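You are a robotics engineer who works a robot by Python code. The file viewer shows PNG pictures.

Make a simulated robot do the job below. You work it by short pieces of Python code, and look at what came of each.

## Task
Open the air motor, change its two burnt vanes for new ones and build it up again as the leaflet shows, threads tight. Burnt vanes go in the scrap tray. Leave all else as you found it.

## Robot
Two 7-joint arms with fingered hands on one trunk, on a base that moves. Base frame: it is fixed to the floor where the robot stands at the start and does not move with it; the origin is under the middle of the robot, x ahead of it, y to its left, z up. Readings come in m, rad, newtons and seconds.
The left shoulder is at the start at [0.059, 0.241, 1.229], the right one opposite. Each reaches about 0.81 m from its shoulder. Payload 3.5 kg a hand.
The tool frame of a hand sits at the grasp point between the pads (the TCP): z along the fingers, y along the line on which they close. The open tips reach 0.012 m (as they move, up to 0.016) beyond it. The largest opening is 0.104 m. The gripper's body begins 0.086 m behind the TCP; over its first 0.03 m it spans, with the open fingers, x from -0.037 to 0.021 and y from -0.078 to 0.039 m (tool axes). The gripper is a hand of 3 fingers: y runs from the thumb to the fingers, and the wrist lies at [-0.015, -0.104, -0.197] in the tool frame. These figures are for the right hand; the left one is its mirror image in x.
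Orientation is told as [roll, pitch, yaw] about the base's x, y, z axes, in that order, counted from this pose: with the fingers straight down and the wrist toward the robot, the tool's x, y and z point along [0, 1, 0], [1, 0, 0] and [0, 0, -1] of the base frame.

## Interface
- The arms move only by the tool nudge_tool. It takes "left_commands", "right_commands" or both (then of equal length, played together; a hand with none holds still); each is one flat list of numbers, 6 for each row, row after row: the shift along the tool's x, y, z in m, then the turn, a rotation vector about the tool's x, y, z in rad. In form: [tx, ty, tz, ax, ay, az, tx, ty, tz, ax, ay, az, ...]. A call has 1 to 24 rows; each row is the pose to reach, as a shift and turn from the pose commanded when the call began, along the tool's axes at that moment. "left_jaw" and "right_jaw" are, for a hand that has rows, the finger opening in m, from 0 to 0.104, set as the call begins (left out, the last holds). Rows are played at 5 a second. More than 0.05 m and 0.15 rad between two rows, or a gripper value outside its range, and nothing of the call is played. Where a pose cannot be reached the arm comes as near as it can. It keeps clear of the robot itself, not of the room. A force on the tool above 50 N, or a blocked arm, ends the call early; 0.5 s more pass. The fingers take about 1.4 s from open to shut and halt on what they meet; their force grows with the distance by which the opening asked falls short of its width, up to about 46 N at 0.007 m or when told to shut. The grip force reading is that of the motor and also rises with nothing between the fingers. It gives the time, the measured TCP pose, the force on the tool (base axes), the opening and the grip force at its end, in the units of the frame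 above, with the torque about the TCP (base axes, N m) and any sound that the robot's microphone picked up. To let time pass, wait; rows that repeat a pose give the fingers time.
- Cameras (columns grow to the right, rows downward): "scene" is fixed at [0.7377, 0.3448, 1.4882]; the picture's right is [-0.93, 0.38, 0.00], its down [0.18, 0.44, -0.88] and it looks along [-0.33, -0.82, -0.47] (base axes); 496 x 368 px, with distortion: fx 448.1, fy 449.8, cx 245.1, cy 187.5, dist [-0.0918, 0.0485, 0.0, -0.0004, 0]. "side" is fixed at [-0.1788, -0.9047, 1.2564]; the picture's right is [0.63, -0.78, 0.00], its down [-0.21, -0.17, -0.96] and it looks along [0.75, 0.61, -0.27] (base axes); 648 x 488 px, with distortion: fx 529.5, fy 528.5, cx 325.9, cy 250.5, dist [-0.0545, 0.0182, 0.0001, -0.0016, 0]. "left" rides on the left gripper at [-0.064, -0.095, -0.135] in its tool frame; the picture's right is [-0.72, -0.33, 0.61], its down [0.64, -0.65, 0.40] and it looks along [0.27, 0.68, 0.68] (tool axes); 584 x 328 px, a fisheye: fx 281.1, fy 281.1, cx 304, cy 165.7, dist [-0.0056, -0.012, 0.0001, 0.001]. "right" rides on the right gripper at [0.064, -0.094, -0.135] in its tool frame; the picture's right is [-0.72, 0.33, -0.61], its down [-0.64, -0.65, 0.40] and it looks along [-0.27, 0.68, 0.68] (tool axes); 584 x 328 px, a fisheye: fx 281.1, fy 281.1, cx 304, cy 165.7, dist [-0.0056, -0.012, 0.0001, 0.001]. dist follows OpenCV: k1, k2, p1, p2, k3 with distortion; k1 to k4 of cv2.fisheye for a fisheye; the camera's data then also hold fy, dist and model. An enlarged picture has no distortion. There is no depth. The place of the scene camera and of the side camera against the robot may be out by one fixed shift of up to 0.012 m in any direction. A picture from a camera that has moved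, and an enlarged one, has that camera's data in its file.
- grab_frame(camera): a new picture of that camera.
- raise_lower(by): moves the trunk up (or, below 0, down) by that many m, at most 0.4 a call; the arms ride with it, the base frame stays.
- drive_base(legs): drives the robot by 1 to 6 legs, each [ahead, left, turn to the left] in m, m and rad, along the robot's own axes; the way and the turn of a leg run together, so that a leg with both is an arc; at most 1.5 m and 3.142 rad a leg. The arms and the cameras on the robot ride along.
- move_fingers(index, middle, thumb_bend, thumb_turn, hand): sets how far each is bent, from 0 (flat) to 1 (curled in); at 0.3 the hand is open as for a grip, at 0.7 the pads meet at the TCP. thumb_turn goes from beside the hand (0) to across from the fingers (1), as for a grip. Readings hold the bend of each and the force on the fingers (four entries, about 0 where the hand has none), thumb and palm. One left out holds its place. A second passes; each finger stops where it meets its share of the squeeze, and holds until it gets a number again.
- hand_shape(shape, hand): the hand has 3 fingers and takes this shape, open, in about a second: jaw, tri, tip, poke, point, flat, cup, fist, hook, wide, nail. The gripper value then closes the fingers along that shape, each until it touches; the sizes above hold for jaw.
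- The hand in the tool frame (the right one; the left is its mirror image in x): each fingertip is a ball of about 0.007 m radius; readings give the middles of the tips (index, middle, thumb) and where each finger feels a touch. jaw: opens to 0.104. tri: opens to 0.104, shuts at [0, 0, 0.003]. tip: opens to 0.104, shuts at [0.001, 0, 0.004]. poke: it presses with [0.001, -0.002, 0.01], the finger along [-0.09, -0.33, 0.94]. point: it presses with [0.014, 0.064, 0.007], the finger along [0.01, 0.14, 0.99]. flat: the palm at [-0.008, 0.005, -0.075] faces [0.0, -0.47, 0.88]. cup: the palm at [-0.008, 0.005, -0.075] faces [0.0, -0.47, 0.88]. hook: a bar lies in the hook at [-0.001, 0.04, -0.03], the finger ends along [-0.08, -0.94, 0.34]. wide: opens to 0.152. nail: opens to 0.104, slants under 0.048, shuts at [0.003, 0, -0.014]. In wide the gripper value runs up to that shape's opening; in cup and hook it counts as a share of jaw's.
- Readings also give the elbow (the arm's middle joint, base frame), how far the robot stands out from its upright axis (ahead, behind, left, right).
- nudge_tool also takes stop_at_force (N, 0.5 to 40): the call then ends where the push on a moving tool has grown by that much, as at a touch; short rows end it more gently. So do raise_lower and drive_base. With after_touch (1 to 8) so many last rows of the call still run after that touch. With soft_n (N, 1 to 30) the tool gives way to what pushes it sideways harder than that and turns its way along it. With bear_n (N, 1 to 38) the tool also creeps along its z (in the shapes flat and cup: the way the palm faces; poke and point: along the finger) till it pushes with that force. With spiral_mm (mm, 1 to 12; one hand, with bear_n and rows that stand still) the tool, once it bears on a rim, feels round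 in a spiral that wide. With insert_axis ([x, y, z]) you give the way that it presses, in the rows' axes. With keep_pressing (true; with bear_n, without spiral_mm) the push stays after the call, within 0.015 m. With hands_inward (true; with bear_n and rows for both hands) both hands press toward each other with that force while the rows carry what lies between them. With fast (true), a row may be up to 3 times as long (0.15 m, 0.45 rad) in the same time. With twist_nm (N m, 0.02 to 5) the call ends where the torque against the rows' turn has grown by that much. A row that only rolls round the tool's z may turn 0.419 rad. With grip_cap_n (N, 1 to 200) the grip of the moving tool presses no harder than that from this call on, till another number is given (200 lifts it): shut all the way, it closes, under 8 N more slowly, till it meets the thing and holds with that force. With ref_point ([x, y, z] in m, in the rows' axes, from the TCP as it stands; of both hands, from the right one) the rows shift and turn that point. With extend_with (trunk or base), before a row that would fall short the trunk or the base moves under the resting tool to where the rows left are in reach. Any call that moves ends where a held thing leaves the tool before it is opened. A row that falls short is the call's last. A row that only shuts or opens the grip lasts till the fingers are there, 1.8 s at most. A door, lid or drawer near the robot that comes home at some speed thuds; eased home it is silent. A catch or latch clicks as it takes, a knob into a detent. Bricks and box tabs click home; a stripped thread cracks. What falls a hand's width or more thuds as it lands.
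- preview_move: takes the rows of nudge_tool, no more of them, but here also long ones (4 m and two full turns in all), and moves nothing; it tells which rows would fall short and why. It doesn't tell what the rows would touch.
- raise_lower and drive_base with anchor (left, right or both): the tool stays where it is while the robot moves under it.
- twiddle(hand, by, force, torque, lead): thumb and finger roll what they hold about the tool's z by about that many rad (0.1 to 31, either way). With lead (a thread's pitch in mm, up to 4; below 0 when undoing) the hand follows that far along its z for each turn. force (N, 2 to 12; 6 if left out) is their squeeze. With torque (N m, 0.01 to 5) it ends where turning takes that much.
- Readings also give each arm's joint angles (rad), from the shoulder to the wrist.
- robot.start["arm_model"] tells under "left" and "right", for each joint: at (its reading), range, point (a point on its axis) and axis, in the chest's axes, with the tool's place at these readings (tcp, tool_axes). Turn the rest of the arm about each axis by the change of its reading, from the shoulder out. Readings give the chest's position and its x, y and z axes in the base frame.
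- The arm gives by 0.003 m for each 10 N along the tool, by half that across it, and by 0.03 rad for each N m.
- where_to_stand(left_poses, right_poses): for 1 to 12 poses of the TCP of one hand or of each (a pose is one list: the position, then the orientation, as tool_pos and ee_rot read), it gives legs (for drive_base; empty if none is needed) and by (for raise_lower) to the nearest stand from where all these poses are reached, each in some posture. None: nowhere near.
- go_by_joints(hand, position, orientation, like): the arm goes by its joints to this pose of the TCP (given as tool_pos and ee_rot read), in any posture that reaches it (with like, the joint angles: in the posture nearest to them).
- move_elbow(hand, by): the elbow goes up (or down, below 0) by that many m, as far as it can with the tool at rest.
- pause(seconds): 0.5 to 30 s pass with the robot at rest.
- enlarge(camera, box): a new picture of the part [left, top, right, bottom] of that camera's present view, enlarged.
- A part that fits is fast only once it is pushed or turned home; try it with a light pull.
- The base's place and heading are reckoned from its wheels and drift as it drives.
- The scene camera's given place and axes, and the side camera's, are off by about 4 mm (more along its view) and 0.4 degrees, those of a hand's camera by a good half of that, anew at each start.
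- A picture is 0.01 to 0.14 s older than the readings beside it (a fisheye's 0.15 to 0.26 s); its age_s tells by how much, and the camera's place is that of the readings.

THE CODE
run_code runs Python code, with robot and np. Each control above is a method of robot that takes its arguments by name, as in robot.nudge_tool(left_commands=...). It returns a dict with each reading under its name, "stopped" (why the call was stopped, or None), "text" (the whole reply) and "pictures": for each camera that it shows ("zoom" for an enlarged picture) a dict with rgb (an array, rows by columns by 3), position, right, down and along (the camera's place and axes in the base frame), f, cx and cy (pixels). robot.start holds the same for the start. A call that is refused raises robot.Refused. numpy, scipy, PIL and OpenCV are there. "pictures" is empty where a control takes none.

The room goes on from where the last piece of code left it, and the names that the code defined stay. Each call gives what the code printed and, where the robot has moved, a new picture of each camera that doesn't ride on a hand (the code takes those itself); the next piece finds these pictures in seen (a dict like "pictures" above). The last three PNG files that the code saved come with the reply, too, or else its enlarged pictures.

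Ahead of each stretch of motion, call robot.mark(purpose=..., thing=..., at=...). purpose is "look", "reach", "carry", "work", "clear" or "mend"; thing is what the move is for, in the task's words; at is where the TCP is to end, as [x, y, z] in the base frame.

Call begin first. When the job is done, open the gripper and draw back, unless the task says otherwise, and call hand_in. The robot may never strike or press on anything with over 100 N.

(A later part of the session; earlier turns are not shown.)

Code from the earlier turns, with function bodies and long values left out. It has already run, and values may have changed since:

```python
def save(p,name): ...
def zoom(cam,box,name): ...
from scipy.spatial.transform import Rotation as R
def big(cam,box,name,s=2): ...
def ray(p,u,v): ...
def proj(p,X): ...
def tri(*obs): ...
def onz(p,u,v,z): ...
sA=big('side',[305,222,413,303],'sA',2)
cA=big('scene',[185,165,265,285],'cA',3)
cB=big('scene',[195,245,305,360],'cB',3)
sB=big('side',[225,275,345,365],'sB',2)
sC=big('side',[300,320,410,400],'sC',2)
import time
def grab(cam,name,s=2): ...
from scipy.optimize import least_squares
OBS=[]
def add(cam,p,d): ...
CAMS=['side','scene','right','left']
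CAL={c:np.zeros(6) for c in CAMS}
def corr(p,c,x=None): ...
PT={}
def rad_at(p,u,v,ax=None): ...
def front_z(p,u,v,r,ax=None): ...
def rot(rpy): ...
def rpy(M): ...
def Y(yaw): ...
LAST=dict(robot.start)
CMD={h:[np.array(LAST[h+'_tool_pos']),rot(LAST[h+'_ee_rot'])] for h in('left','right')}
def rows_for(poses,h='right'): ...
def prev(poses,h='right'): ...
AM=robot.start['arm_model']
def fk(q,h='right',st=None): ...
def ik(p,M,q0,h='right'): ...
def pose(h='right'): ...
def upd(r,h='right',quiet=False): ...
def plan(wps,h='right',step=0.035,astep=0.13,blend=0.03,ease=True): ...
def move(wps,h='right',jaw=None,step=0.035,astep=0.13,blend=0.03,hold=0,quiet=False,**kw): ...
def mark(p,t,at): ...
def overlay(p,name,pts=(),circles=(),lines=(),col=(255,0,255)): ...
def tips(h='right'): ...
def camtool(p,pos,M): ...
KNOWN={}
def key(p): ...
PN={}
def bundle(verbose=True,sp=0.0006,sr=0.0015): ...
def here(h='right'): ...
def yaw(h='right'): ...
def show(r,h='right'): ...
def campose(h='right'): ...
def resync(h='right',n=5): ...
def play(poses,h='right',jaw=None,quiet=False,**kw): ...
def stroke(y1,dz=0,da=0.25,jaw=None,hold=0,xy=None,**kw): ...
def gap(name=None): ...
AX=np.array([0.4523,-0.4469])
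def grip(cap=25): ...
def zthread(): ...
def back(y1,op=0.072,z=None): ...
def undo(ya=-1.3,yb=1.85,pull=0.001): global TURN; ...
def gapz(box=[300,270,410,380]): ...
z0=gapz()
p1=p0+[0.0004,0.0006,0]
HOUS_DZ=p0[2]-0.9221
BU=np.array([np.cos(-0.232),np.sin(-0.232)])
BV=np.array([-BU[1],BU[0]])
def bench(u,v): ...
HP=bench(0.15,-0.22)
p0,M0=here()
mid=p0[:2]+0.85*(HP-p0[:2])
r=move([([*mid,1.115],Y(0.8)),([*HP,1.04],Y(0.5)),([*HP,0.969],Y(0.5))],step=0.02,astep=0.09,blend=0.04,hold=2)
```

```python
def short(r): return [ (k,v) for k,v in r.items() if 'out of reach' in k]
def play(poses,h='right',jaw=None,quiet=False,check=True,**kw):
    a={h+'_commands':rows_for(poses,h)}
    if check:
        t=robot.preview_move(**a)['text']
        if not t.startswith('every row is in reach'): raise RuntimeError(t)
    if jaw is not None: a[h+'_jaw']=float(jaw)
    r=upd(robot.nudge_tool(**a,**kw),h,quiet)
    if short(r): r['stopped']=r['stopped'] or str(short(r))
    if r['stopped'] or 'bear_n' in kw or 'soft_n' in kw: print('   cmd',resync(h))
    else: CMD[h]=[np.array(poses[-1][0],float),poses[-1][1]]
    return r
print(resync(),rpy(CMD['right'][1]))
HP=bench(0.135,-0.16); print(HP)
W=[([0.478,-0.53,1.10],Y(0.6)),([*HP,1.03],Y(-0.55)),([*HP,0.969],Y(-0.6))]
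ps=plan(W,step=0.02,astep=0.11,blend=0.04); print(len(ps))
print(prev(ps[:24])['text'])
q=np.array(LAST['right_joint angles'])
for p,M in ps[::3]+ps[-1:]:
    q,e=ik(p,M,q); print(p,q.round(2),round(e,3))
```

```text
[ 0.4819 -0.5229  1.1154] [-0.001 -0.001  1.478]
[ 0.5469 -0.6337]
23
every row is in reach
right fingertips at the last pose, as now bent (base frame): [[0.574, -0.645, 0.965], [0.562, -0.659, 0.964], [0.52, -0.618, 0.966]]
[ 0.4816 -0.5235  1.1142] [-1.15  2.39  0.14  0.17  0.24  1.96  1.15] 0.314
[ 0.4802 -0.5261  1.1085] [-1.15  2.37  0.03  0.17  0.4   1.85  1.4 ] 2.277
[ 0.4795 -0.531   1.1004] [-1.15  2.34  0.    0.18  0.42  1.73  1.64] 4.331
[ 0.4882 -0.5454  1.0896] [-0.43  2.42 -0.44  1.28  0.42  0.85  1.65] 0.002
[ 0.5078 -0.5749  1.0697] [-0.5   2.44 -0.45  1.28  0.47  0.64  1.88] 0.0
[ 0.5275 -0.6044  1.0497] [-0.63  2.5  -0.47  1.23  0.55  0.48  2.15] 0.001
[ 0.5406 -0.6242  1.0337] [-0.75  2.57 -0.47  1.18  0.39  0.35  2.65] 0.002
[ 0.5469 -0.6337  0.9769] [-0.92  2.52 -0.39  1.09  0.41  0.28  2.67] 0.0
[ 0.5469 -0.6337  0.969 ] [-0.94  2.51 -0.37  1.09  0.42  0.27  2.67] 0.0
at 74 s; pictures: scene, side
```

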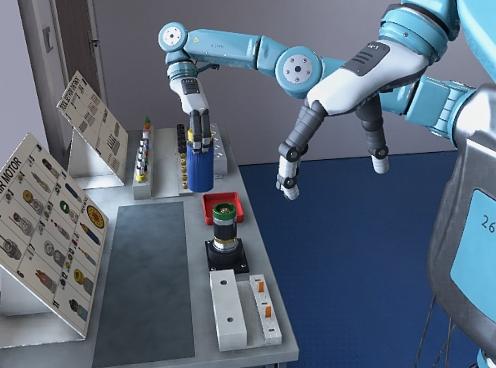

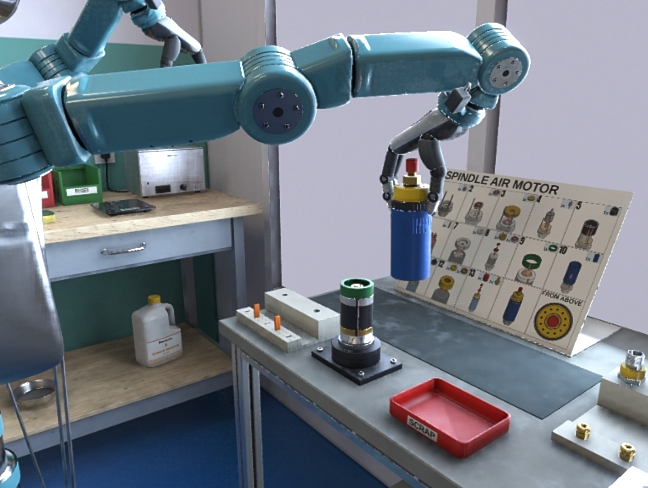

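```python
mark('carry','air motor housing',[*HP,0.96])
r=play(ps)
print(r['right_fingertips'],r['right_joint angles'])
if not r['stopped']:
    r=play([([*HP,0.969-0.002*i],Y(-0.6)) for i in range(1,9)],stop_at_force=4)
sG=big('side',[430,220,640,440],'sG',2)
```

```text
t 78.7 stop None | pos [0.5464, -0.6332, 0.9679] rot [-0.005, -0.001, -0.604] F [0.3, 0.0, -5.0] T [-0.04, -0.01, 0.0] w 0.0387 g 19.6 ff [15.0, 7.6, 0.0, 0.0, 22.2, 0.1]
    {'right_touch': [[0.0065, 0.028, 0.0041], [-0.0082, 0.0256, 0.011], [-0.0025, -0.0287, 0.0025]]}
[[0.0068, 0.0296, 0.0044], [-0.0117, 0.0272, 0.0049], [-0.0024, -0.0312, 0.003]] [-0.955, 2.512, -0.367, 1.089, 0.4, 0.258, 2.69]
t 80.7 stop stopped in row 7 (right hand): the force on the tool changed by as much as was asked; the commanded pose now lies on the row's line, as far along as the tool got | pos [0.5459, -0.6352, 0.9596] rot [-0.004, -0.001, -0.604] F [0.3, 0.2, -4.3] T [0.0, -0.03, -0.01] w 0.0387 g 20.2 ff [14.8, 7.8, 0.0, 0.0, 22.2, 0.0]
    {'right_touch': [[0.007, 0.0282, 0.0041], [-0.0083, 0.0261, 0.0109], [-0.0021, -0.0289, 0.003]], 'stopped in row 7 (right hand)': "the force on the tool changed by as much as was asked; the commanded pose now lies on the row's line, as far along as the tool got"}
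   cmd [ 0.5461 -0.6337  0.9595]
at 81 s; pictures: scene, side, sG.png
```

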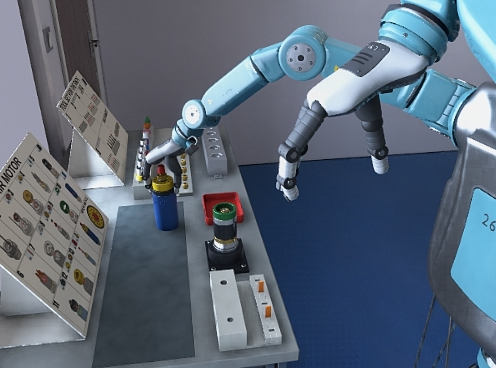

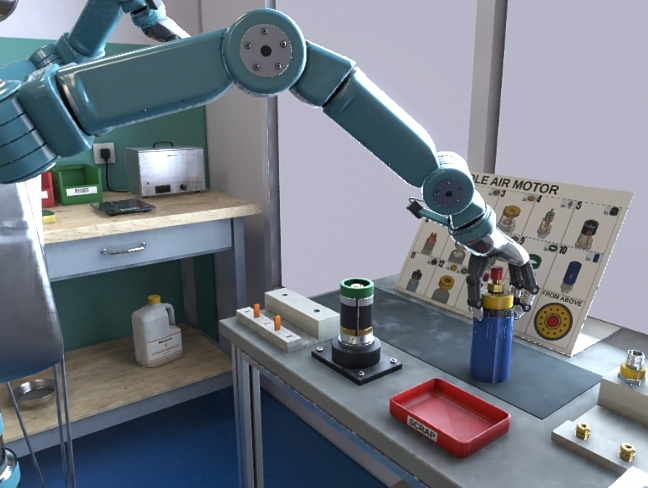

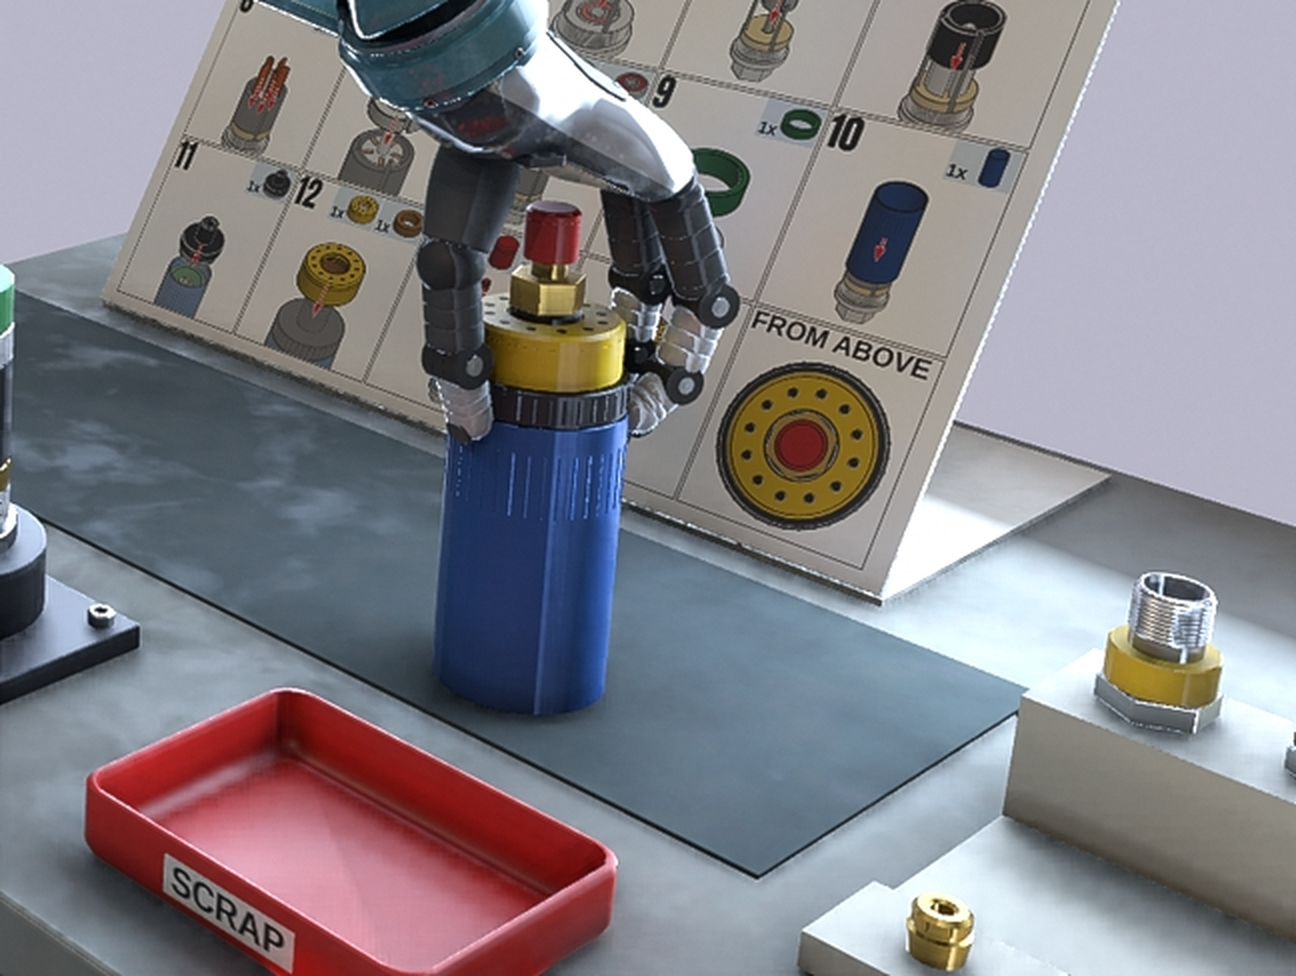

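```python
def resync(h='right',n=16,verbose=False):
    p,M=pose(h); ft=np.array(LAST[h+'_fingertips']); rng=np.random.default_rng(1); D=[]
    for i in range(n):
        rv=rng.uniform(-1,1,3)*[0.5,0.5,0.9]; d=rng.uniform(-1,1,3)*0.04
        if i%2: rv=-D[-1][1]
        r=robot.preview_move(**{h+'_commands':[float(x) for x in np.r_[d,rv]]})
        k=[k for k in r if k.startswith(h+' fingertips at')]
        D.append((d,rv,np.array(r[k[0]]) if k else None,r['text'].startswith('every')))
    G=[x for x in D if x[2] is not None and x[3]]
    def f(x):
        N=R.from_rotvec(x[3:6]).as_matrix()@M; t=ft+x[6:].reshape(3,3)
        return np.concatenate([((x[:3]+N@d)+t@(N@R.from_rotvec(rv).as_matrix()).T-o).ravel()/0.0003 for d,rv,o,_ in G]+[x[3:6]/0.003,x[6:]/0.0005])
    s=least_squares(f,np.r_[p,np.zeros(12)],x_scale=1e-3)
    if verbose: print(len(G),np.sqrt(np.mean(s.fun**2)),s.x)
    CMD[h]=[s.x[:3],R.from_rotvec(s.x[3:6]).as_matrix()@M]; return CMD[h][0],rpy(CMD[h][1])
t0=time.time(); print(resync(verbose=True),time.time()-t0)
sS=big('side',[310,268,410,372],'sS',2)
cS=big('scene',[190,195,262,262],'cS',3)
```

```text
5 0.7718283478400015 [ 0.5465 -0.6339  0.9595  0.0004 -0.0001 -0.0007 -0.0001 -0.0009 -0.0002 -0.0004 -0.0004  0.0002  0.0001  0.0001 -0.0001]
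(array([ 0.5465, -0.6339,  0.9595]), array([-0.0037, -0.0009, -0.6047])) 3.2847135066986084
at 81 s; pictures: scene, side, sS.png, cS.png
```

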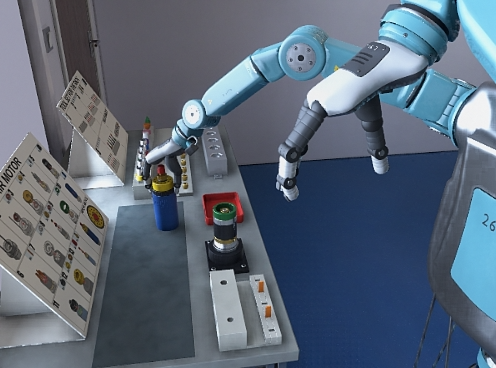

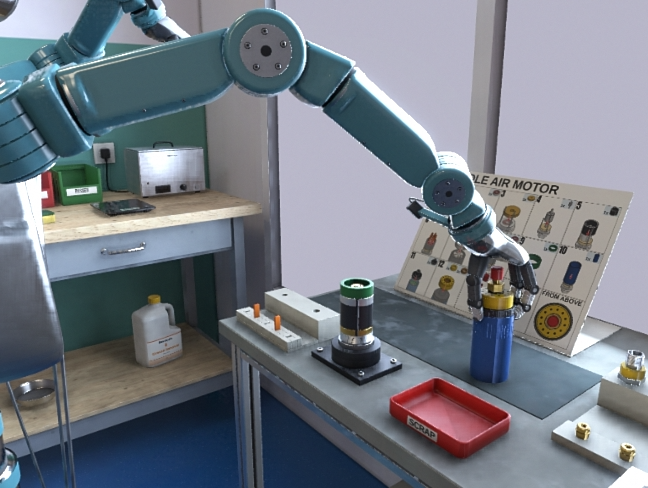

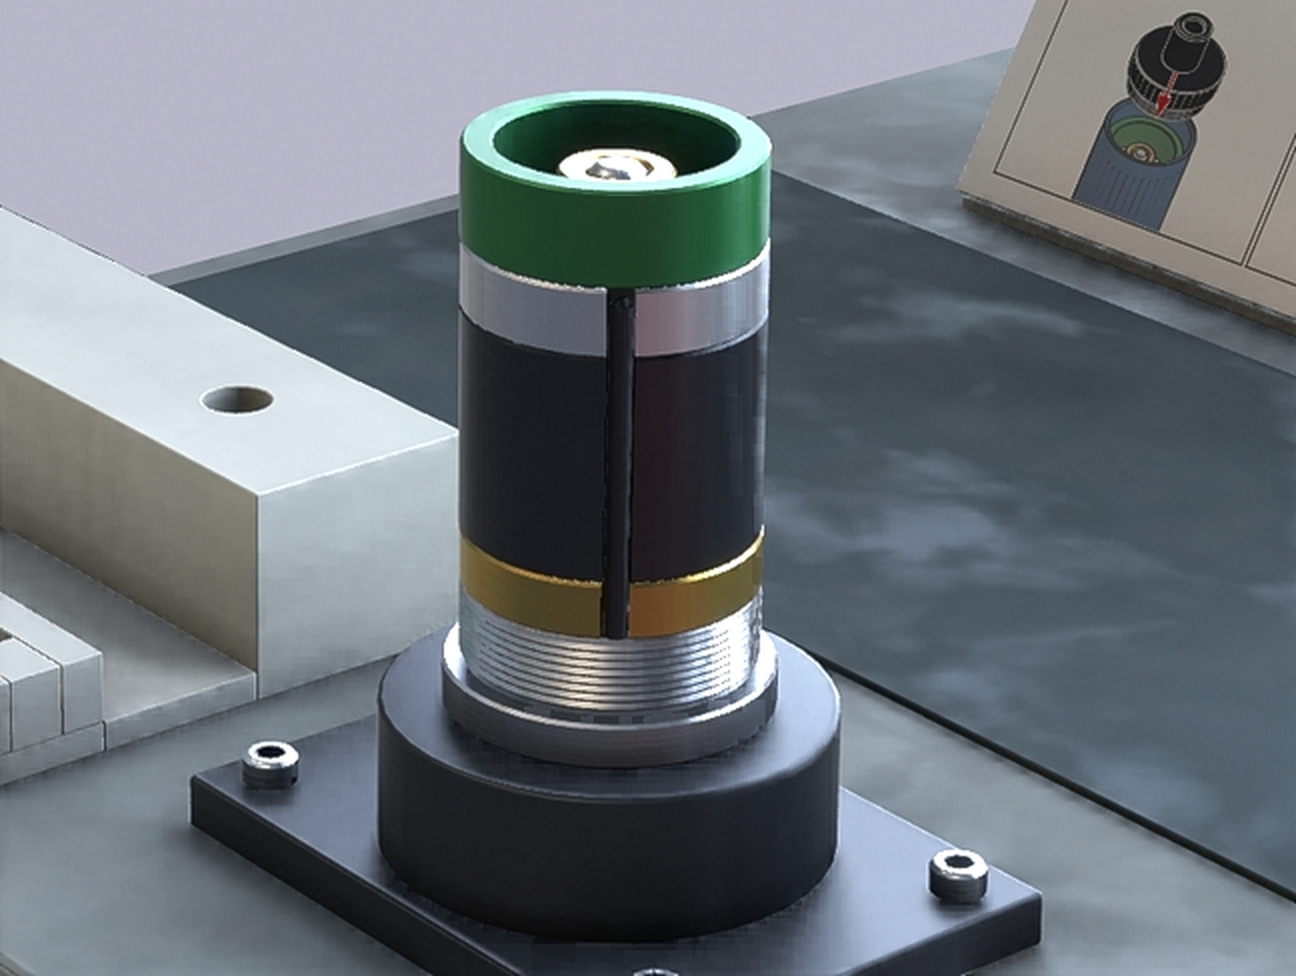

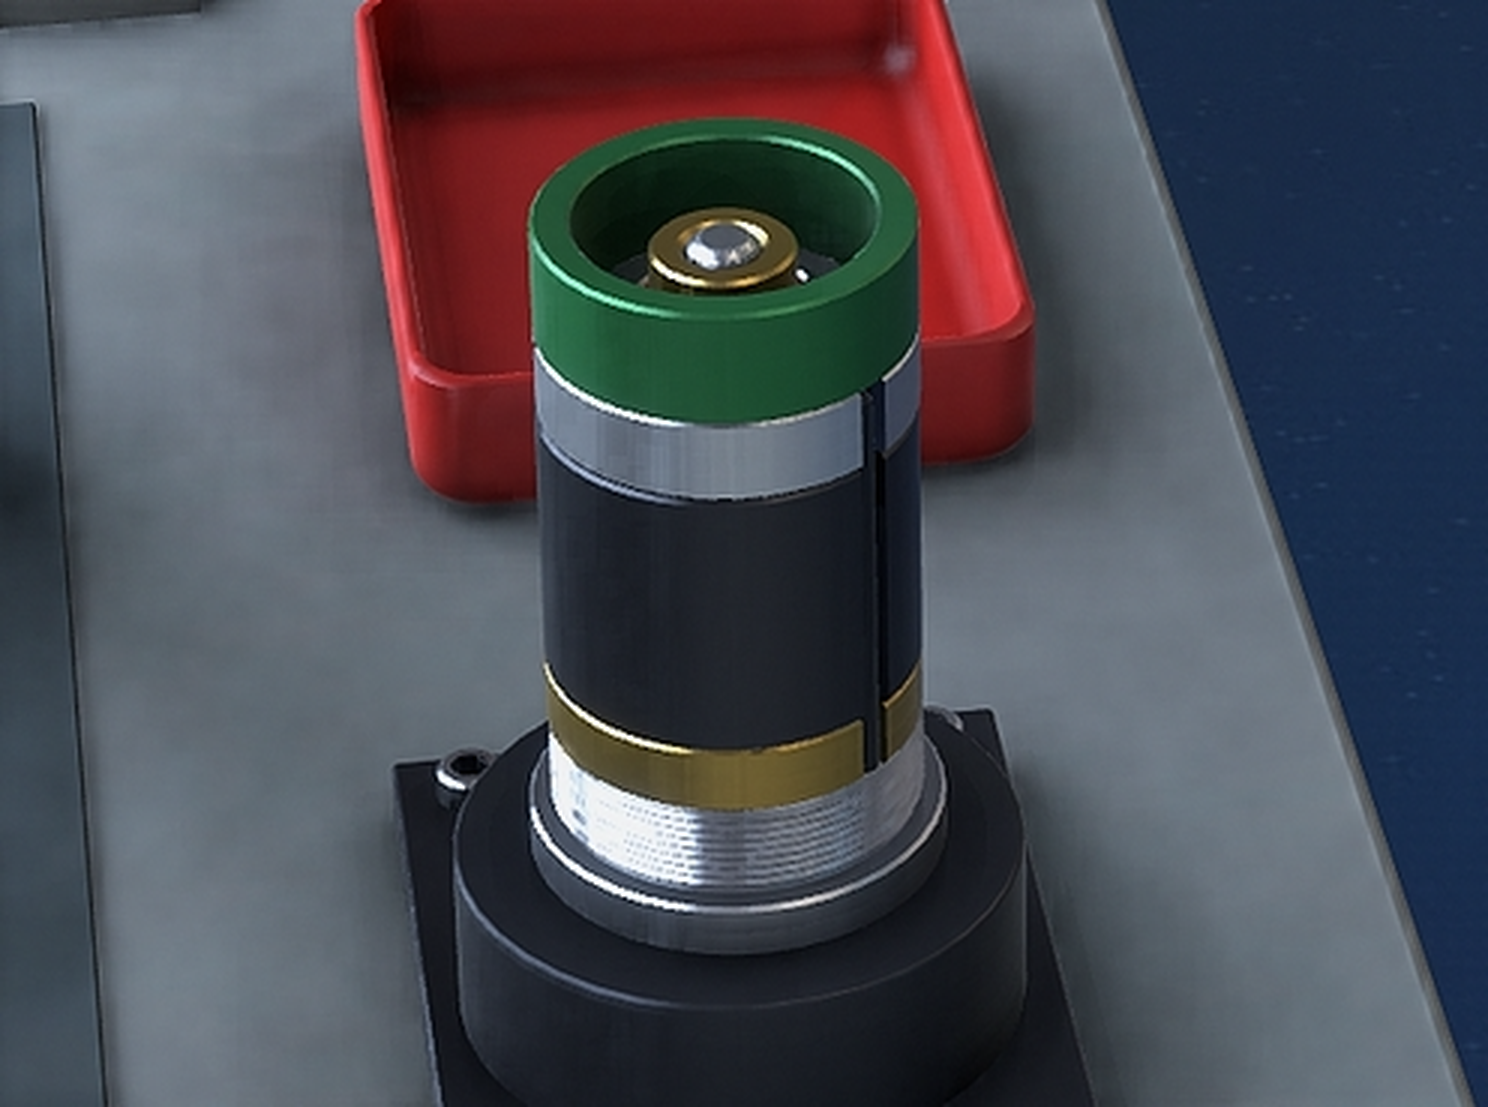

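```python
import inspect
EXTRA=[]
def bundle(verbose=True,sp=0.0009,sr=0.0017):
    names=sorted({o[0] for o in OBS}); keys=sorted({key(o[2]) for o in OBS if o[1]=='right'})
    X0=[PT[n] if n in PT else KNOWN[n] if n in KNOWN else tri(*[(corr(o[2],o[1]),o[3],o[4]) for o in OBS if o[0]==n])[0] for n in names]
    k0=27+6*len(keys)
    x0=np.concatenate([np.concatenate([CAL[c] for c in CAMS]),np.zeros(k0-24),np.ravel(X0)])
    def res(x,split=False):
        cal={c:x[6*i:6*i+6] for i,c in enumerate(CAMS)}; sh=x[24:27]
        pn={k:x[27+6*i:33+6*i] for i,k in enumerate(keys)}
        X={n:x[k0+3*i:k0+3+3*i] for i,n in enumerate(names)}
        r=[];cache={}
        for n,c,p,u,v in OBS:
            if id(p) not in cache: cache[id(p)]=corr(p,c,cal[c]+(pn[key(p)] if c=='right' else 0))
            r+=list((proj(cache[id(p)],X[n])-[u,v])/((2.0 if n in KNOWN else 0.7)*p['s']))
        ro=np.array(r)
        for c,p in(('side',sA),('scene',cA)):
            A=np.stack([p['right'],p['down'],p['along']],1)
            r+=list((cal[c][:3]-A.T@sh)/[.0025,.0025,.005])+list(cal[c][3:]/0.005)
        r+=list(sh/0.006)
        for c in('right','left'): r+=list(cal[c][:3]/0.002)+list(cal[c][3:]/0.003)
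        for k in keys: r+=list(pn[k][:3]/sp)+list(pn[k][3:]/sr)
        for n in KNOWN: r+=list((X[n]-KNOWN[n])/0.0008)
        for g in(['s1','s3','s5','r1','r2','r3','r4'],['b1','b2','b3','b4','hf','hn'],['sc1','sc2','sc3','sc4']):
            z=np.array([X[n][2] for n in g]); r+=list((z-z.mean())/0.0001)
        for e in EXTRA: r+=list(e(X))
        if split: return ro,cal,X,pn
        return np.array(r)
    s=least_squares(res,x0,x_scale=1e-3,loss='soft_l1',f_scale=2)
    ro,cal,X,pn=res(s.x,True); CAL.update(cal); PT.update(X); PN.update(pn)
    if verbose:
        print('rms',np.sqrt(np.mean(ro**2)),'max',np.abs(ro).max())
        for c in CAMS: print(c,cal[c])
        for n in KNOWN: print(n,X[n]-KNOWN[n])
        print('cap',PT['cap'],np.mean([PT[n] for n in['sc1','sc2','sc3','sc4']],0),'slot span',np.linalg.norm(PT['s1']-PT['s5']),'screws',np.linalg.norm(PT['sc1']-PT['sc2']),np.linalg.norm(PT['sc1']-PT['sc4']))
EXTRA.append(lambda X:(X['cap'][:2]-AX)/0.0003)
EXTRA.append(lambda X:(np.mean([X[n] for n in['sc1','sc2','sc3','sc4']],0)[:2]-AX)/0.0003)
bundle()
a=corr(sS,'side'); c=corr(cS,'scene')
for n,(u1,u2,v) in dict(green=(460,771,200),plate=(460,769,280),cyl=(459,767,420),brass=(459,763,560)).items(): print(n,rad_at(a,u1,v),rad_at(a,u2,v))
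for n,(u1,u2,v) in dict(green=(530,919,260),plate=(537,920,380),cyl=(542,921,560),collar=(648,799,250)).items(): print(n,rad_at(c,u1,v),rad_at(c,u2,v))
print('green top',front_z(a,616,191,.0245),'bot',front_z(a,600,288,.0255),'plate bot',front_z(a,600,355,.0255),'cyl bot',front_z(a,595,582,.0255),'brass bot',front_z(a,595,638,.0255),'flange top',front_z(a,610,725,.028))
print('shaft top',rad_at(c,722,238),'collar top',rad_at(c,723,245))
print('table',tri((corr(sB,'side'),126,483),(corr(cB,'scene'),1044,946)),tri((corr(sC,'side'),133,440),(corr(cA,'scene'),966,988)))
print('pin',tri((a,617,636),(c,874,770)),tri((a,621,298),(c,872,395)))
for k in['vA','vB','s1','s3','s5']: print(k,PT[k])
```

```text
rms 0.5900506842442541 max 3.278272719278931
side [-0.0053 -0.0002 -0.0042 -0.002  -0.0001 -0.0013]
scene [ 0.0065 -0.0022 -0.0109 -0.0052  0.005   0.0025]
right [-0.0012 -0.0009  0.0039  0.0046 -0.0038  0.0021]
left [ 0.0005 -0.      0.001  -0.0018 -0.0002 -0.0004]
t1i [ 0.     -0.0009  0.0007]
t1m [-0.0004 -0.0006  0.0002]
t1t [ 0.     -0.0003  0.    ]
t2m [ 0.0003 -0.0005 -0.0001]
t2t [-0.0001  0.     -0.0003]
cap [ 0.4524 -0.4468  1.0667] [ 0.4522 -0.4468  0.8638] slot span 0.1445291649990042 screws 0.10420971557061579 0.06789778418304057
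green (-0.0265, 0.9751) (0.0257, 0.9763)
plate (-0.0264, 0.9607) (0.0257, 0.962)
cyl (-0.0263, 0.9353) (0.026, 0.9367)
brass (-0.0261, 0.9095) (0.026, 0.911)
green (-0.0255, 0.9801) (0.0266, 0.9785)
plate (-0.0252, 0.9612) (0.0265, 0.9595)
cyl (-0.0255, 0.9321) (0.0264, 0.9303)
collar (-0.0097, 0.9808) (0.0105, 0.9802)
green top 0.9858 bot 0.9692 plate bot 0.9575 cyl bot 0.917 brass bot 0.9069 flange top 0.8924
shaft top (0.0002, 0.9823) collar top (0.0003, 0.9812)
table (array([ 0.4476, -0.1628,  0.8488]), [0.0001, 0.0001]) (array([ 0.4224, -0.3772,  0.8491]), [0.0, 0.0])
pin (array([ 0.4386, -0.4487,  0.8965]), [0.0088, 0.0088]) (array([ 0.4374, -0.4496,  0.9582]), [0.0087, 0.0087])
vA [ 0.4496 -0.2187  0.8945]
vB [ 0.4328 -0.2893  0.8948]
s1 [ 0.4582 -0.1835  0.8685]
s3 [ 0.4415 -0.2538  0.8685]
s5 [ 0.4248 -0.3241  0.8685]
at 81 s; pictures: none, as the robot has not moved
```

```python
p0,M0=here()
r=play([(p0+[0,0,-0.0015],M0)]*2,quiet=False)
mark('clear','air motor housing',[*HP,1.06])
HOUS_P=here()
r=play([here()],jaw=0.074,quiet=True)
YS=-0.2
mark('reach','spacer ring',[*AX,0.9835])
r=move([([*HOUS_P[0][:2],1.075],Y(-0.6)),([*AX,1.065],Y(YS)),([*AX,1.02],Y(YS))],blend=0.025,step=0.03)
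print(r['right_joint angles'])
rS=big('right',[190,180,320,310],'rS',2)
```

```text
t 81.1 stop None | pos [0.5465, -0.6349, 0.9598] rot [-0.006, -0.006, -0.604] F [0.4, -0.5, -1.7] T [-0.05, 0.0, -0.01] w 0.0381 g 20.2 ff [14.4, 7.8, 0.0, 0.0, 21.6, 0.0]
    {'right_touch': [[0.0066, 0.0284, 0.0044], [-0.0081, 0.0258, 0.0115], [-0.0028, -0.0284, 0.0025]]}
Traceback (most recent call last):
  File "code37", line 9, in <module>
    r=move([([*HOUS_P[0][:2],1.075],Y(-0.6)),([*AX,1.065],Y(YS)),([*AX,1.02],Y(YS))],blend=0.025,step=0.03)
  File "code13", line 45, in move
    r=play(ps[:k],h,jaw,quiet or len(ps)>k,**kw); ps=ps[k:]; jaw=None
  File "code33", line 7, in play
    if not t.startswith('every row is in reach'): raise RuntimeError(t)
                                                  ^^^^^^^^^^^^^^^^^^^^^
RuntimeError: right hand would fall short: row 9, 10, 11, 12, 13 (row 9: joint 2, 7 at its end (1 is at the shoulder); short by 0.032 m and 0.052 rad; another posture of the arm reaches the last pose; with extend_with the robot looks for a place from which the rows are in reach)
right fingertips at the last pose, as now bent (base frame): [[0.496, -0.45, 1.016], [0.493, -0.467, 1.016], [0.407, -0.438, 1.018]]
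at 83 s; pictures: scene, side
```

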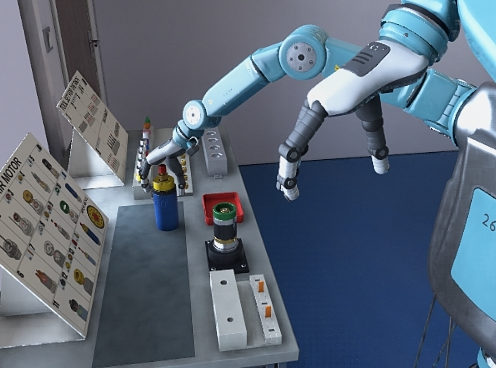

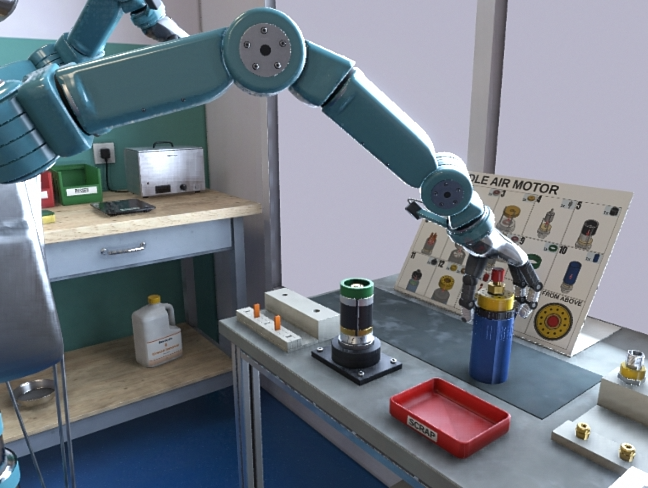

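```python
print(LAST['right_joint angles'],LAST['right_elbow'],LAST['chest position'])
rg=np.array(AM['right']['range'])
q1,_=ik(np.array([*HOUS_P[0][:2],1.10]),Y(-0.6),np.array(LAST['right_joint angles'])); print('up',q1)
for seed in([0.43,1.58,-0.43,2.04,1.1,-1.0,0.8],[0.2,1.9,-0.3,2.0,1.0,-0.7,1.2],[0.7,1.2,-0.5,2.0,1.0,-1.3,0.6]):
    q2,e=ik(np.array([*AX,1.09]),Y(YS),np.array(seed)); print('goal',q2,e,fk(q2)[2][3])
    for t in np.linspace(0,1,7):
        p,M,_=fk(q1+(q2-q1)*t); print('   ',p,rpy(M))
    for nm,p,y in(('stack',[*AX,0.96],YS),('matA',[*bench(0.14,0.24),0.862],YS),('matB',[*bench(0.14,0.05),0.862],YS),('rack',[0.44,-0.25,0.89],-0.23),('rack90',[0.44,-0.25,0.89],1.34),('rack-90',[0.44,-0.25,0.89],-1.8),('tray',[0.39,-0.64,0.89],-0.6)):
        q,e=ik(np.array(p),Y(y),q2); print('  ',nm,q.round(2),round(e,2))
```

```text
[-0.981, 2.498, -0.344, 1.077, 0.405, 0.246, 2.677] [0.2811, -0.4288, 1.3106] [0.0385, -0.0007, 1.2294]
up [-0.6641  2.5656 -0.4537  1.0672  0.0706  0.5079  2.9607]
goal [ 0.6485  1.5164 -0.2979  2.0271  1.2296 -1.303   0.6929] 0.000910577611337707 [ 0.0947 -0.5419  1.22  ]
    [ 0.5465 -0.6339  1.1   ] [ 0.  -0.  -0.6]
    [ 0.5443 -0.6677  1.1278] [ 0.1186 -0.268  -0.5916]
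    [ 0.5286 -0.6917  1.1378] [ 0.1754 -0.447  -0.7007]
    [ 0.5079 -0.6873  1.1221] [ 0.1848 -0.4658 -0.8119]
    [ 0.4926 -0.6391  1.0936] [ 0.1364 -0.3434 -0.7959]
    [ 0.4791 -0.5503  1.0781] [ 0.0663 -0.1583 -0.5923]
    [ 0.4523 -0.4469  1.09  ] [ 0.  -0.  -0.2]
   stack [ 0.4   1.52 -0.5   2.02  0.95 -0.93  0.88] 0.0
   matA [ 0.97  0.46 -0.85  1.22  0.43 -1.15  0.79] 0.0
   matB [ 0.81  0.82 -0.67  1.26  0.73 -0.97  0.47] 0.0
   rack [ 0.52  0.86 -0.74  2.22  0.33 -1.54  1.15] 0.0
   rack90 [ 0.62  0.91 -0.59  1.76  1.5  -1.27 -0.87] 0.0
   rack-90 [ 1.4   0.58 -1.65  1.7   1.18 -2.01  2.94] 0.0
   tray [ 0.39  1.7  -0.91  1.59  1.   -0.46  1.07] 0.0
goal [ 0.1401  1.9424 -0.0853  2.0271  1.4229 -0.8653  0.8154] 0.0009574558199729174 [ 0.0837 -0.5231  1.3353]
    [ 0.5465 -0.6339  1.1   ] [ 0.  -0.  -0.6]
    [ 0.5606 -0.626   1.1091] [ 0.1157 -0.1793 -0.5214]
    [ 0.5636 -0.6202  1.1186] [ 0.1607 -0.3253 -0.5356]
    [ 0.5533 -0.6069  1.1183] [ 0.1556 -0.375  -0.5746]
    [ 0.5315 -0.5748  1.1076] [ 0.1097 -0.316  -0.5624]
    [ 0.4987 -0.519   1.0946] [ 0.0465 -0.1749 -0.4457]
    [ 0.4523 -0.4469  1.09  ] [-0.  -0.  -0.2]
   stack [-0.32  1.76  0.06  2.02  0.95 -0.73  1.07] 0.0
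   matA [ 0.97  0.46 -0.85  1.22  0.43 -1.15  0.78] 0.0
   matB [ 0.81  0.83 -0.67  1.26  0.73 -0.97  0.47] 0.0
   rack [ 0.5   0.85 -0.72  2.22  0.33 -1.55  1.13] 0.0
   rack90 [ 0.64  0.92 -0.61  1.76  1.51 -1.25 -0.87] 0.0
   rack-90 [ 1.4   0.58 -1.65  1.7   1.18 -2.01  2.94] 0.0
   tray [ 0.08  1.74 -0.67  1.59  0.98 -0.4   1.16] 0.0
goal [ 0.7452  1.5289 -0.4039  2.027   1.2361 -1.2896  0.6978] 0.0005742726396275969 [ 0.0938 -0.5421  1.2237]
    [ 0.5465 -0.6339  1.1   ] [ 0.  -0.  -0.6]
    [ 0.5404 -0.6728  1.1333] [ 0.116  -0.2743 -0.6007]
    [ 0.5206 -0.7004  1.1443] [ 0.1746 -0.4541 -0.7174]
    [ 0.4983 -0.6972  1.1263] [ 0.1876 -0.4699 -0.833 ]
    [ 0.4847 -0.6474  1.0947] [ 0.1413 -0.3436 -0.815 ]
    [ 0.4754 -0.5547  1.0775] [ 0.071  -0.1572 -0.6035]
    [ 0.4523 -0.4469  1.09  ] [-0.   0.  -0.2]
   stack [ 0.5   1.53 -0.61  2.02  0.95 -0.93  0.88] 0.0
   matA [ 1.    0.48 -0.91  1.22  0.46 -1.14  0.82] 0.0
   matB [ 0.84  0.85 -0.73  1.26  0.75 -0.95  0.49] 0.0
   rack [ 0.57  0.89 -0.8   2.22  0.35 -1.53  1.19] 0.0
   rack90 [ 0.65  0.94 -0.64  1.76  1.53 -1.23 -0.87] 0.0
   rack-90 [ 1.4   0.58 -1.65  1.7   1.18 -2.01  2.94] 0.0
   tray [ 0.46  1.69 -0.97  1.59  1.   -0.47  1.05] 0.0
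at 83 s; pictures: none, as the robot has not moved
```

```python
mark('clear','air motor housing',[*HP,1.075])
r=move([([*HOUS_P[0][:2],1.075],Y(-0.6))],step=0.035,quiet=True)
mark('reach','spacer ring',[*AX,0.9835])
def gbj(p,M,like,h='right'):
    r=upd(robot.go_by_joints(hand=h,position=[float(x) for x in p],orientation=[float(x) for x in rpy(M)],like=[float(x) for x in like]),h)
    CMD[h]=[np.array(p,float),M]; return r
r=gbj([*AX,1.05],Y(YS),[0.5,1.55,-0.35,2.03,1.2,-1.15,0.72])
print(r['right_joint angles'],resync(verbose=True))
rS=big('right',[170,180,310,320],'rS',2)
```

```text
t 86.8 stop None | pos [0.4511, -0.4452, 1.0502] rot [0.003, -0.001, -0.202] F [0.1, -0.1, -0.6] T [-0.02, -0.01, 0.02] w 0.0748 g 0.0 ff [0.1, 0.0, 0.0, 0.0, 0.0, 0.0]
16 0.9043905114530567 [ 0.4522 -0.4469  1.0499 -0.0012  0.0016  0.0019  0.0005  0.0007  0.0002 -0.0008  0.0003 -0.0004  0.0007 -0.0001  0.0002]
[0.494, 1.585, -0.332, 2.051, 1.173, -1.119, 0.771] (array([ 0.4522, -0.4469,  1.0499]), array([ 0.0015,  0.0003, -0.2001]))
at 87 s; pictures: scene, side, rS.png
```

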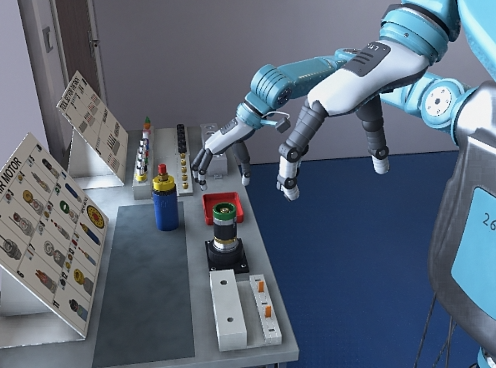

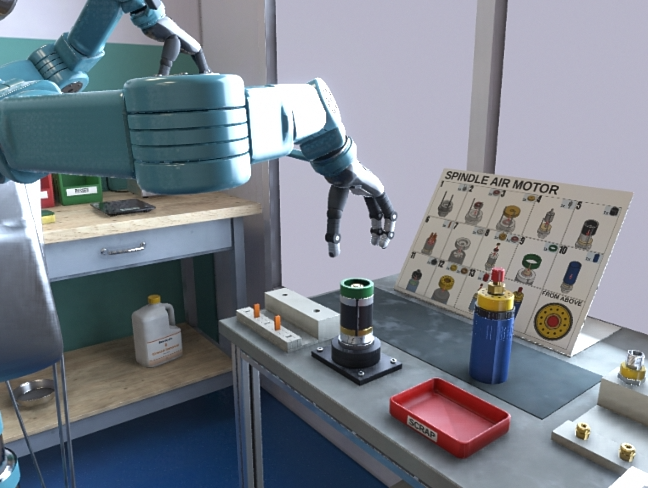

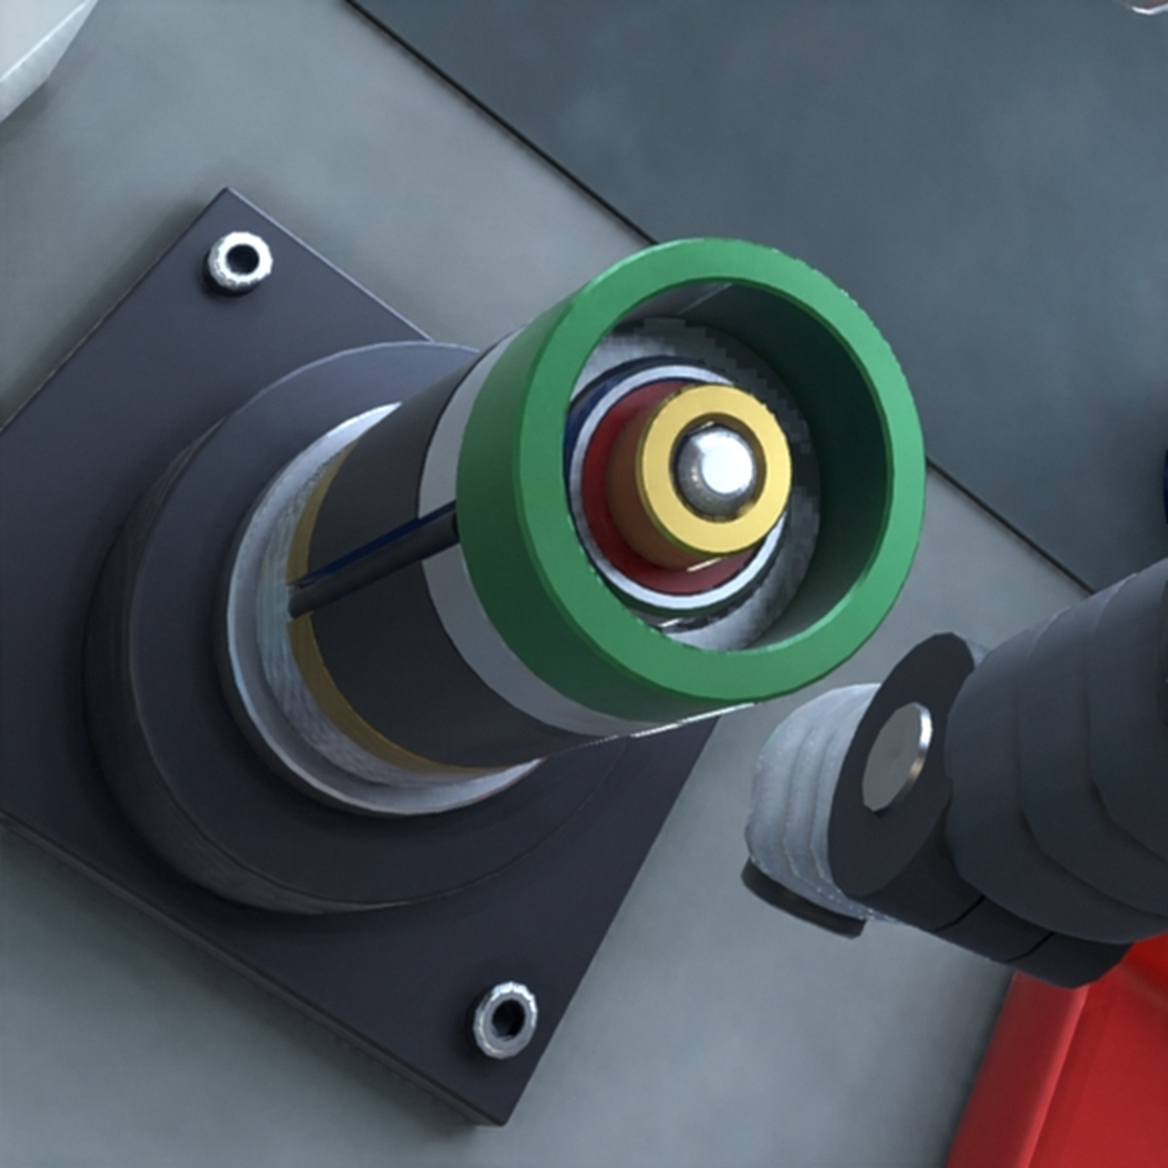

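```python
CMD['right']=[np.array([*AX,1.05]),Y(YS)]
MP=np.array([0.0644,-0.094,-0.1371]); MR=np.array([[-0.7183,0.3288,-0.6133],[-0.6424,-0.6524,0.4023],[-0.2676,0.6829,0.6797]]).T
U_,_,V_=np.linalg.svd(MR); MR=U_@V_
def fix(p,ps=None):
    pp,M=ps or CMD['right']; p['rep']=(p['position'],p['right'],p['down'],p['along'])
    p['position']=pp+M@MP; A=M@MR; p['right'],p['down'],p['along']=A[:,0],A[:,1],A[:,2]; p['tool']=(pp.copy(),M.copy()); return p
def hz(box,name,s=2): return fix(big('right',box,name,s))
fix(rS); add('right',rS,dict(sc4=(243,260),sc2=(508,1018)))
print(proj(corr(rS,'right'),np.array([PT['sc4'],PT['sc2'],[*AX,0.9823]])))
r=move([([*AX,0.9835],Y(YS))],jaw=0.066,step=0.025,quiet=True)
r=play([here()],jaw=0.0,grip_cap_n=6); print(r['right_fingertips'])
mark('carry','spacer ring',[*bench(0.14,0.24),0.865])
r=move([([*AX,1.012],Y(YS))],step=0.01,hold=2); print(r['right_fingertips'])
sS=big('side',[310,240,410,330],'sS',2)
```

```text
[[ 241.4922  249.5692]
 [ 499.9346 1004.4168]
 [ 712.2647  460.1853]]
t 89.3 stop None | pos [0.4509, -0.4463, 0.9831] rot [0.001, -0.001, -0.2] F [0.17, -0.06, -0.01] T [0.0, 0.0, -0.01] w 0.0466 g 5.9 ff [1.8, 1.2, 0.1, 0.0, 2.9, 0.1]
    {'right_touch': [[0.0048, 0.0225, 0.0045], [-0.0092, 0.0232, 0.0038], [-0.0011, -0.0275, 0.0036]]}
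[[0.0062, 0.0291, 0.0039], [-0.0107, 0.028, 0.0035], [-0.0005, -0.0335, 0.0027]]
t 90.7 stop None | pos [0.452, -0.4466, 1.0107] rot [0.003, -0.001, -0.2] F [0.08, -0.28, 0.02] T [0.02, 0.0, 0.01] w 0.0447 g 6.0 ff [3.8, 2.2, 0.1, 0.1, 5.8, 0.0]
    {'right_touch': [[0.0052, 0.0226, 0.0041], [-0.0087, 0.0232, 0.0044], [-0.0008, -0.0282, 0.0024]]}
[[0.006, 0.0278, 0.0042], [-0.0107, 0.028, 0.0035], [-0.0007, -0.0328, 0.0034]]
at 91 s; pictures: scene, side, sS.png
```

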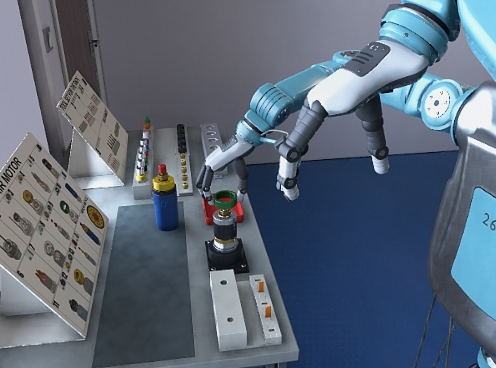

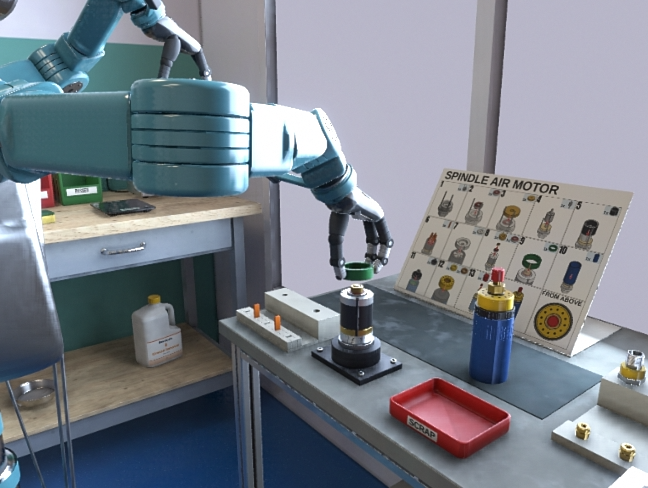

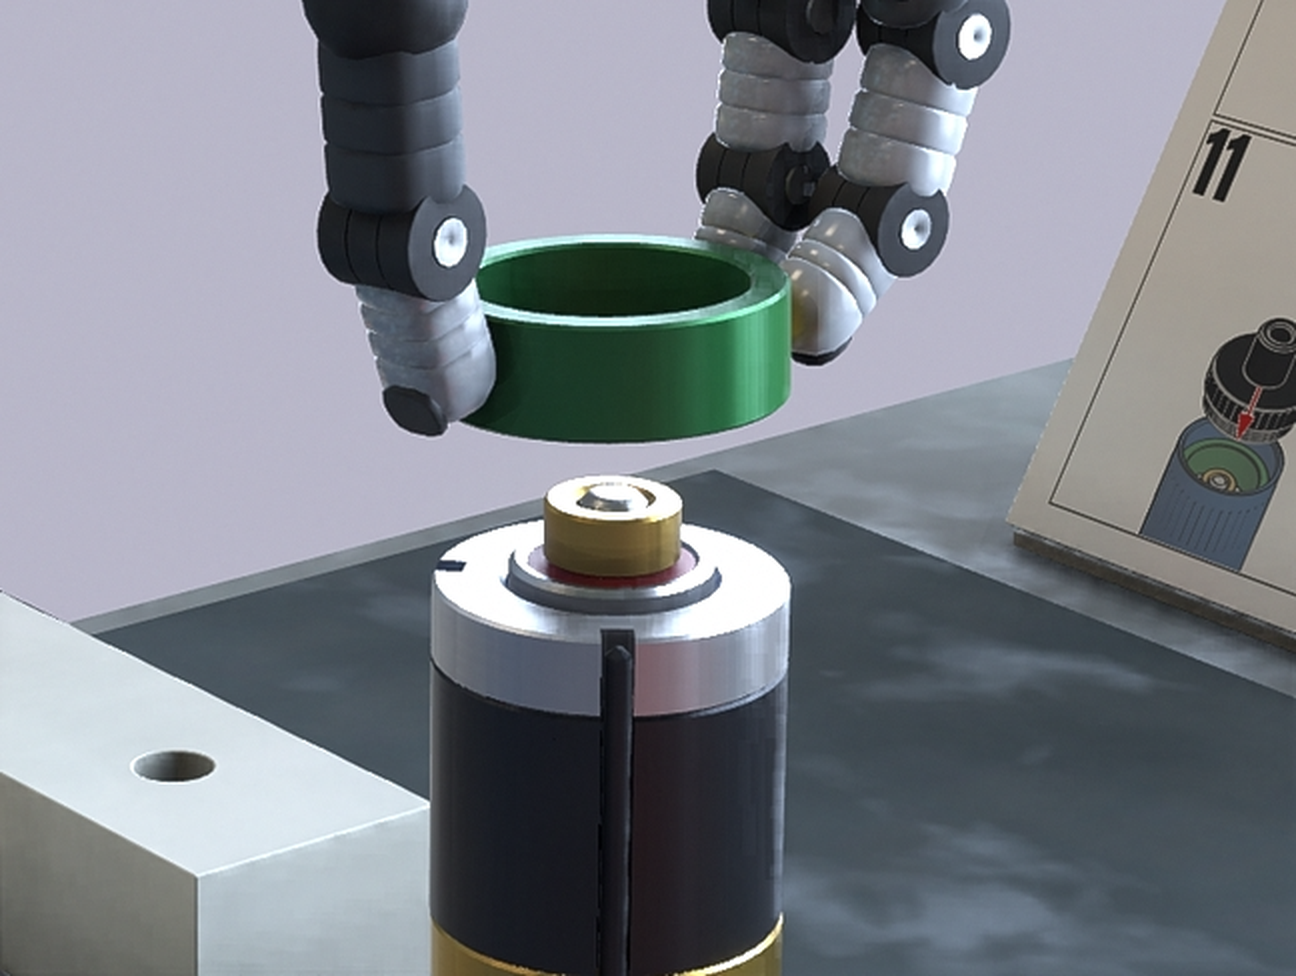

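```python
def setdown(xy,M,z0,z1,f=2.5,dz=0.0015):
    n=int(np.ceil((z0-z1)/dz))
    return play([([*xy,z0-(z0-z1)*i/n],M) for i in range(1,n+1)],stop_at_force=f)
SP=bench(0.14,0.235); print(SP)
r=move([([*(AX+0.9*(SP-AX)),0.99],Y(YS)),([*SP,0.93],Y(YS)),([*SP,0.870],Y(YS))],step=0.035,blend=0.05)
r=setdown(SP,Y(YS),0.870,0.860)
print(r['right_joint angles'])
cS=big('scene',[110,260,200,350],'cS',2)
```

```text
[ 0.6426 -0.2504]
t 93.6 stop None | pos [0.6436, -0.2529, 0.8693] rot [0.001, -0.001, -0.2] F [-0.9, 0.7, -1.1] T [0.02, 0.02, -0.02] w 0.0447 g 6.2 ff [3.6, 2.2, 0.1, 0.0, 5.7, 0.0]
    {'right_touch': [[0.0046, 0.0224, 0.0043], [-0.01, 0.0222, 0.0041], [-0.0001, -0.0282, 0.003]]}
t 95.4 stop stopped in row 7 (right hand): the force on the tool changed by as much as was asked; the commanded pose now lies on the row's line, as far along as the tool got | pos [0.642, -0.2522, 0.8652] rot [0.001, -0.001, -0.2] F [-1.9, -0.2, -0.3] T [-0.02, -0.04, 0.0] w 0.0448 g 6.6 ff [3.8, 1.8, 0.1, 0.1, 6.0, 0.0]
    {'right_touch': [[0.0052, 0.0233, 0.004], [-0.0099, 0.0232, 0.0042], [-0.001, -0.0267, 0.003]], 'stopped in row 7 (right hand)': "the force on the tool changed by as much as was asked; the commanded pose now lies on the row's line, as far along as the tool got"}
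   cmd (array([ 0.6426, -0.2503,  0.8642]), array([ 0.0022, -0.0025, -0.1985]))
[0.948, 0.464, -0.806, 1.244, 0.414, -1.169, 0.761]
at 95 s; pictures: scene, side, cS.png
```

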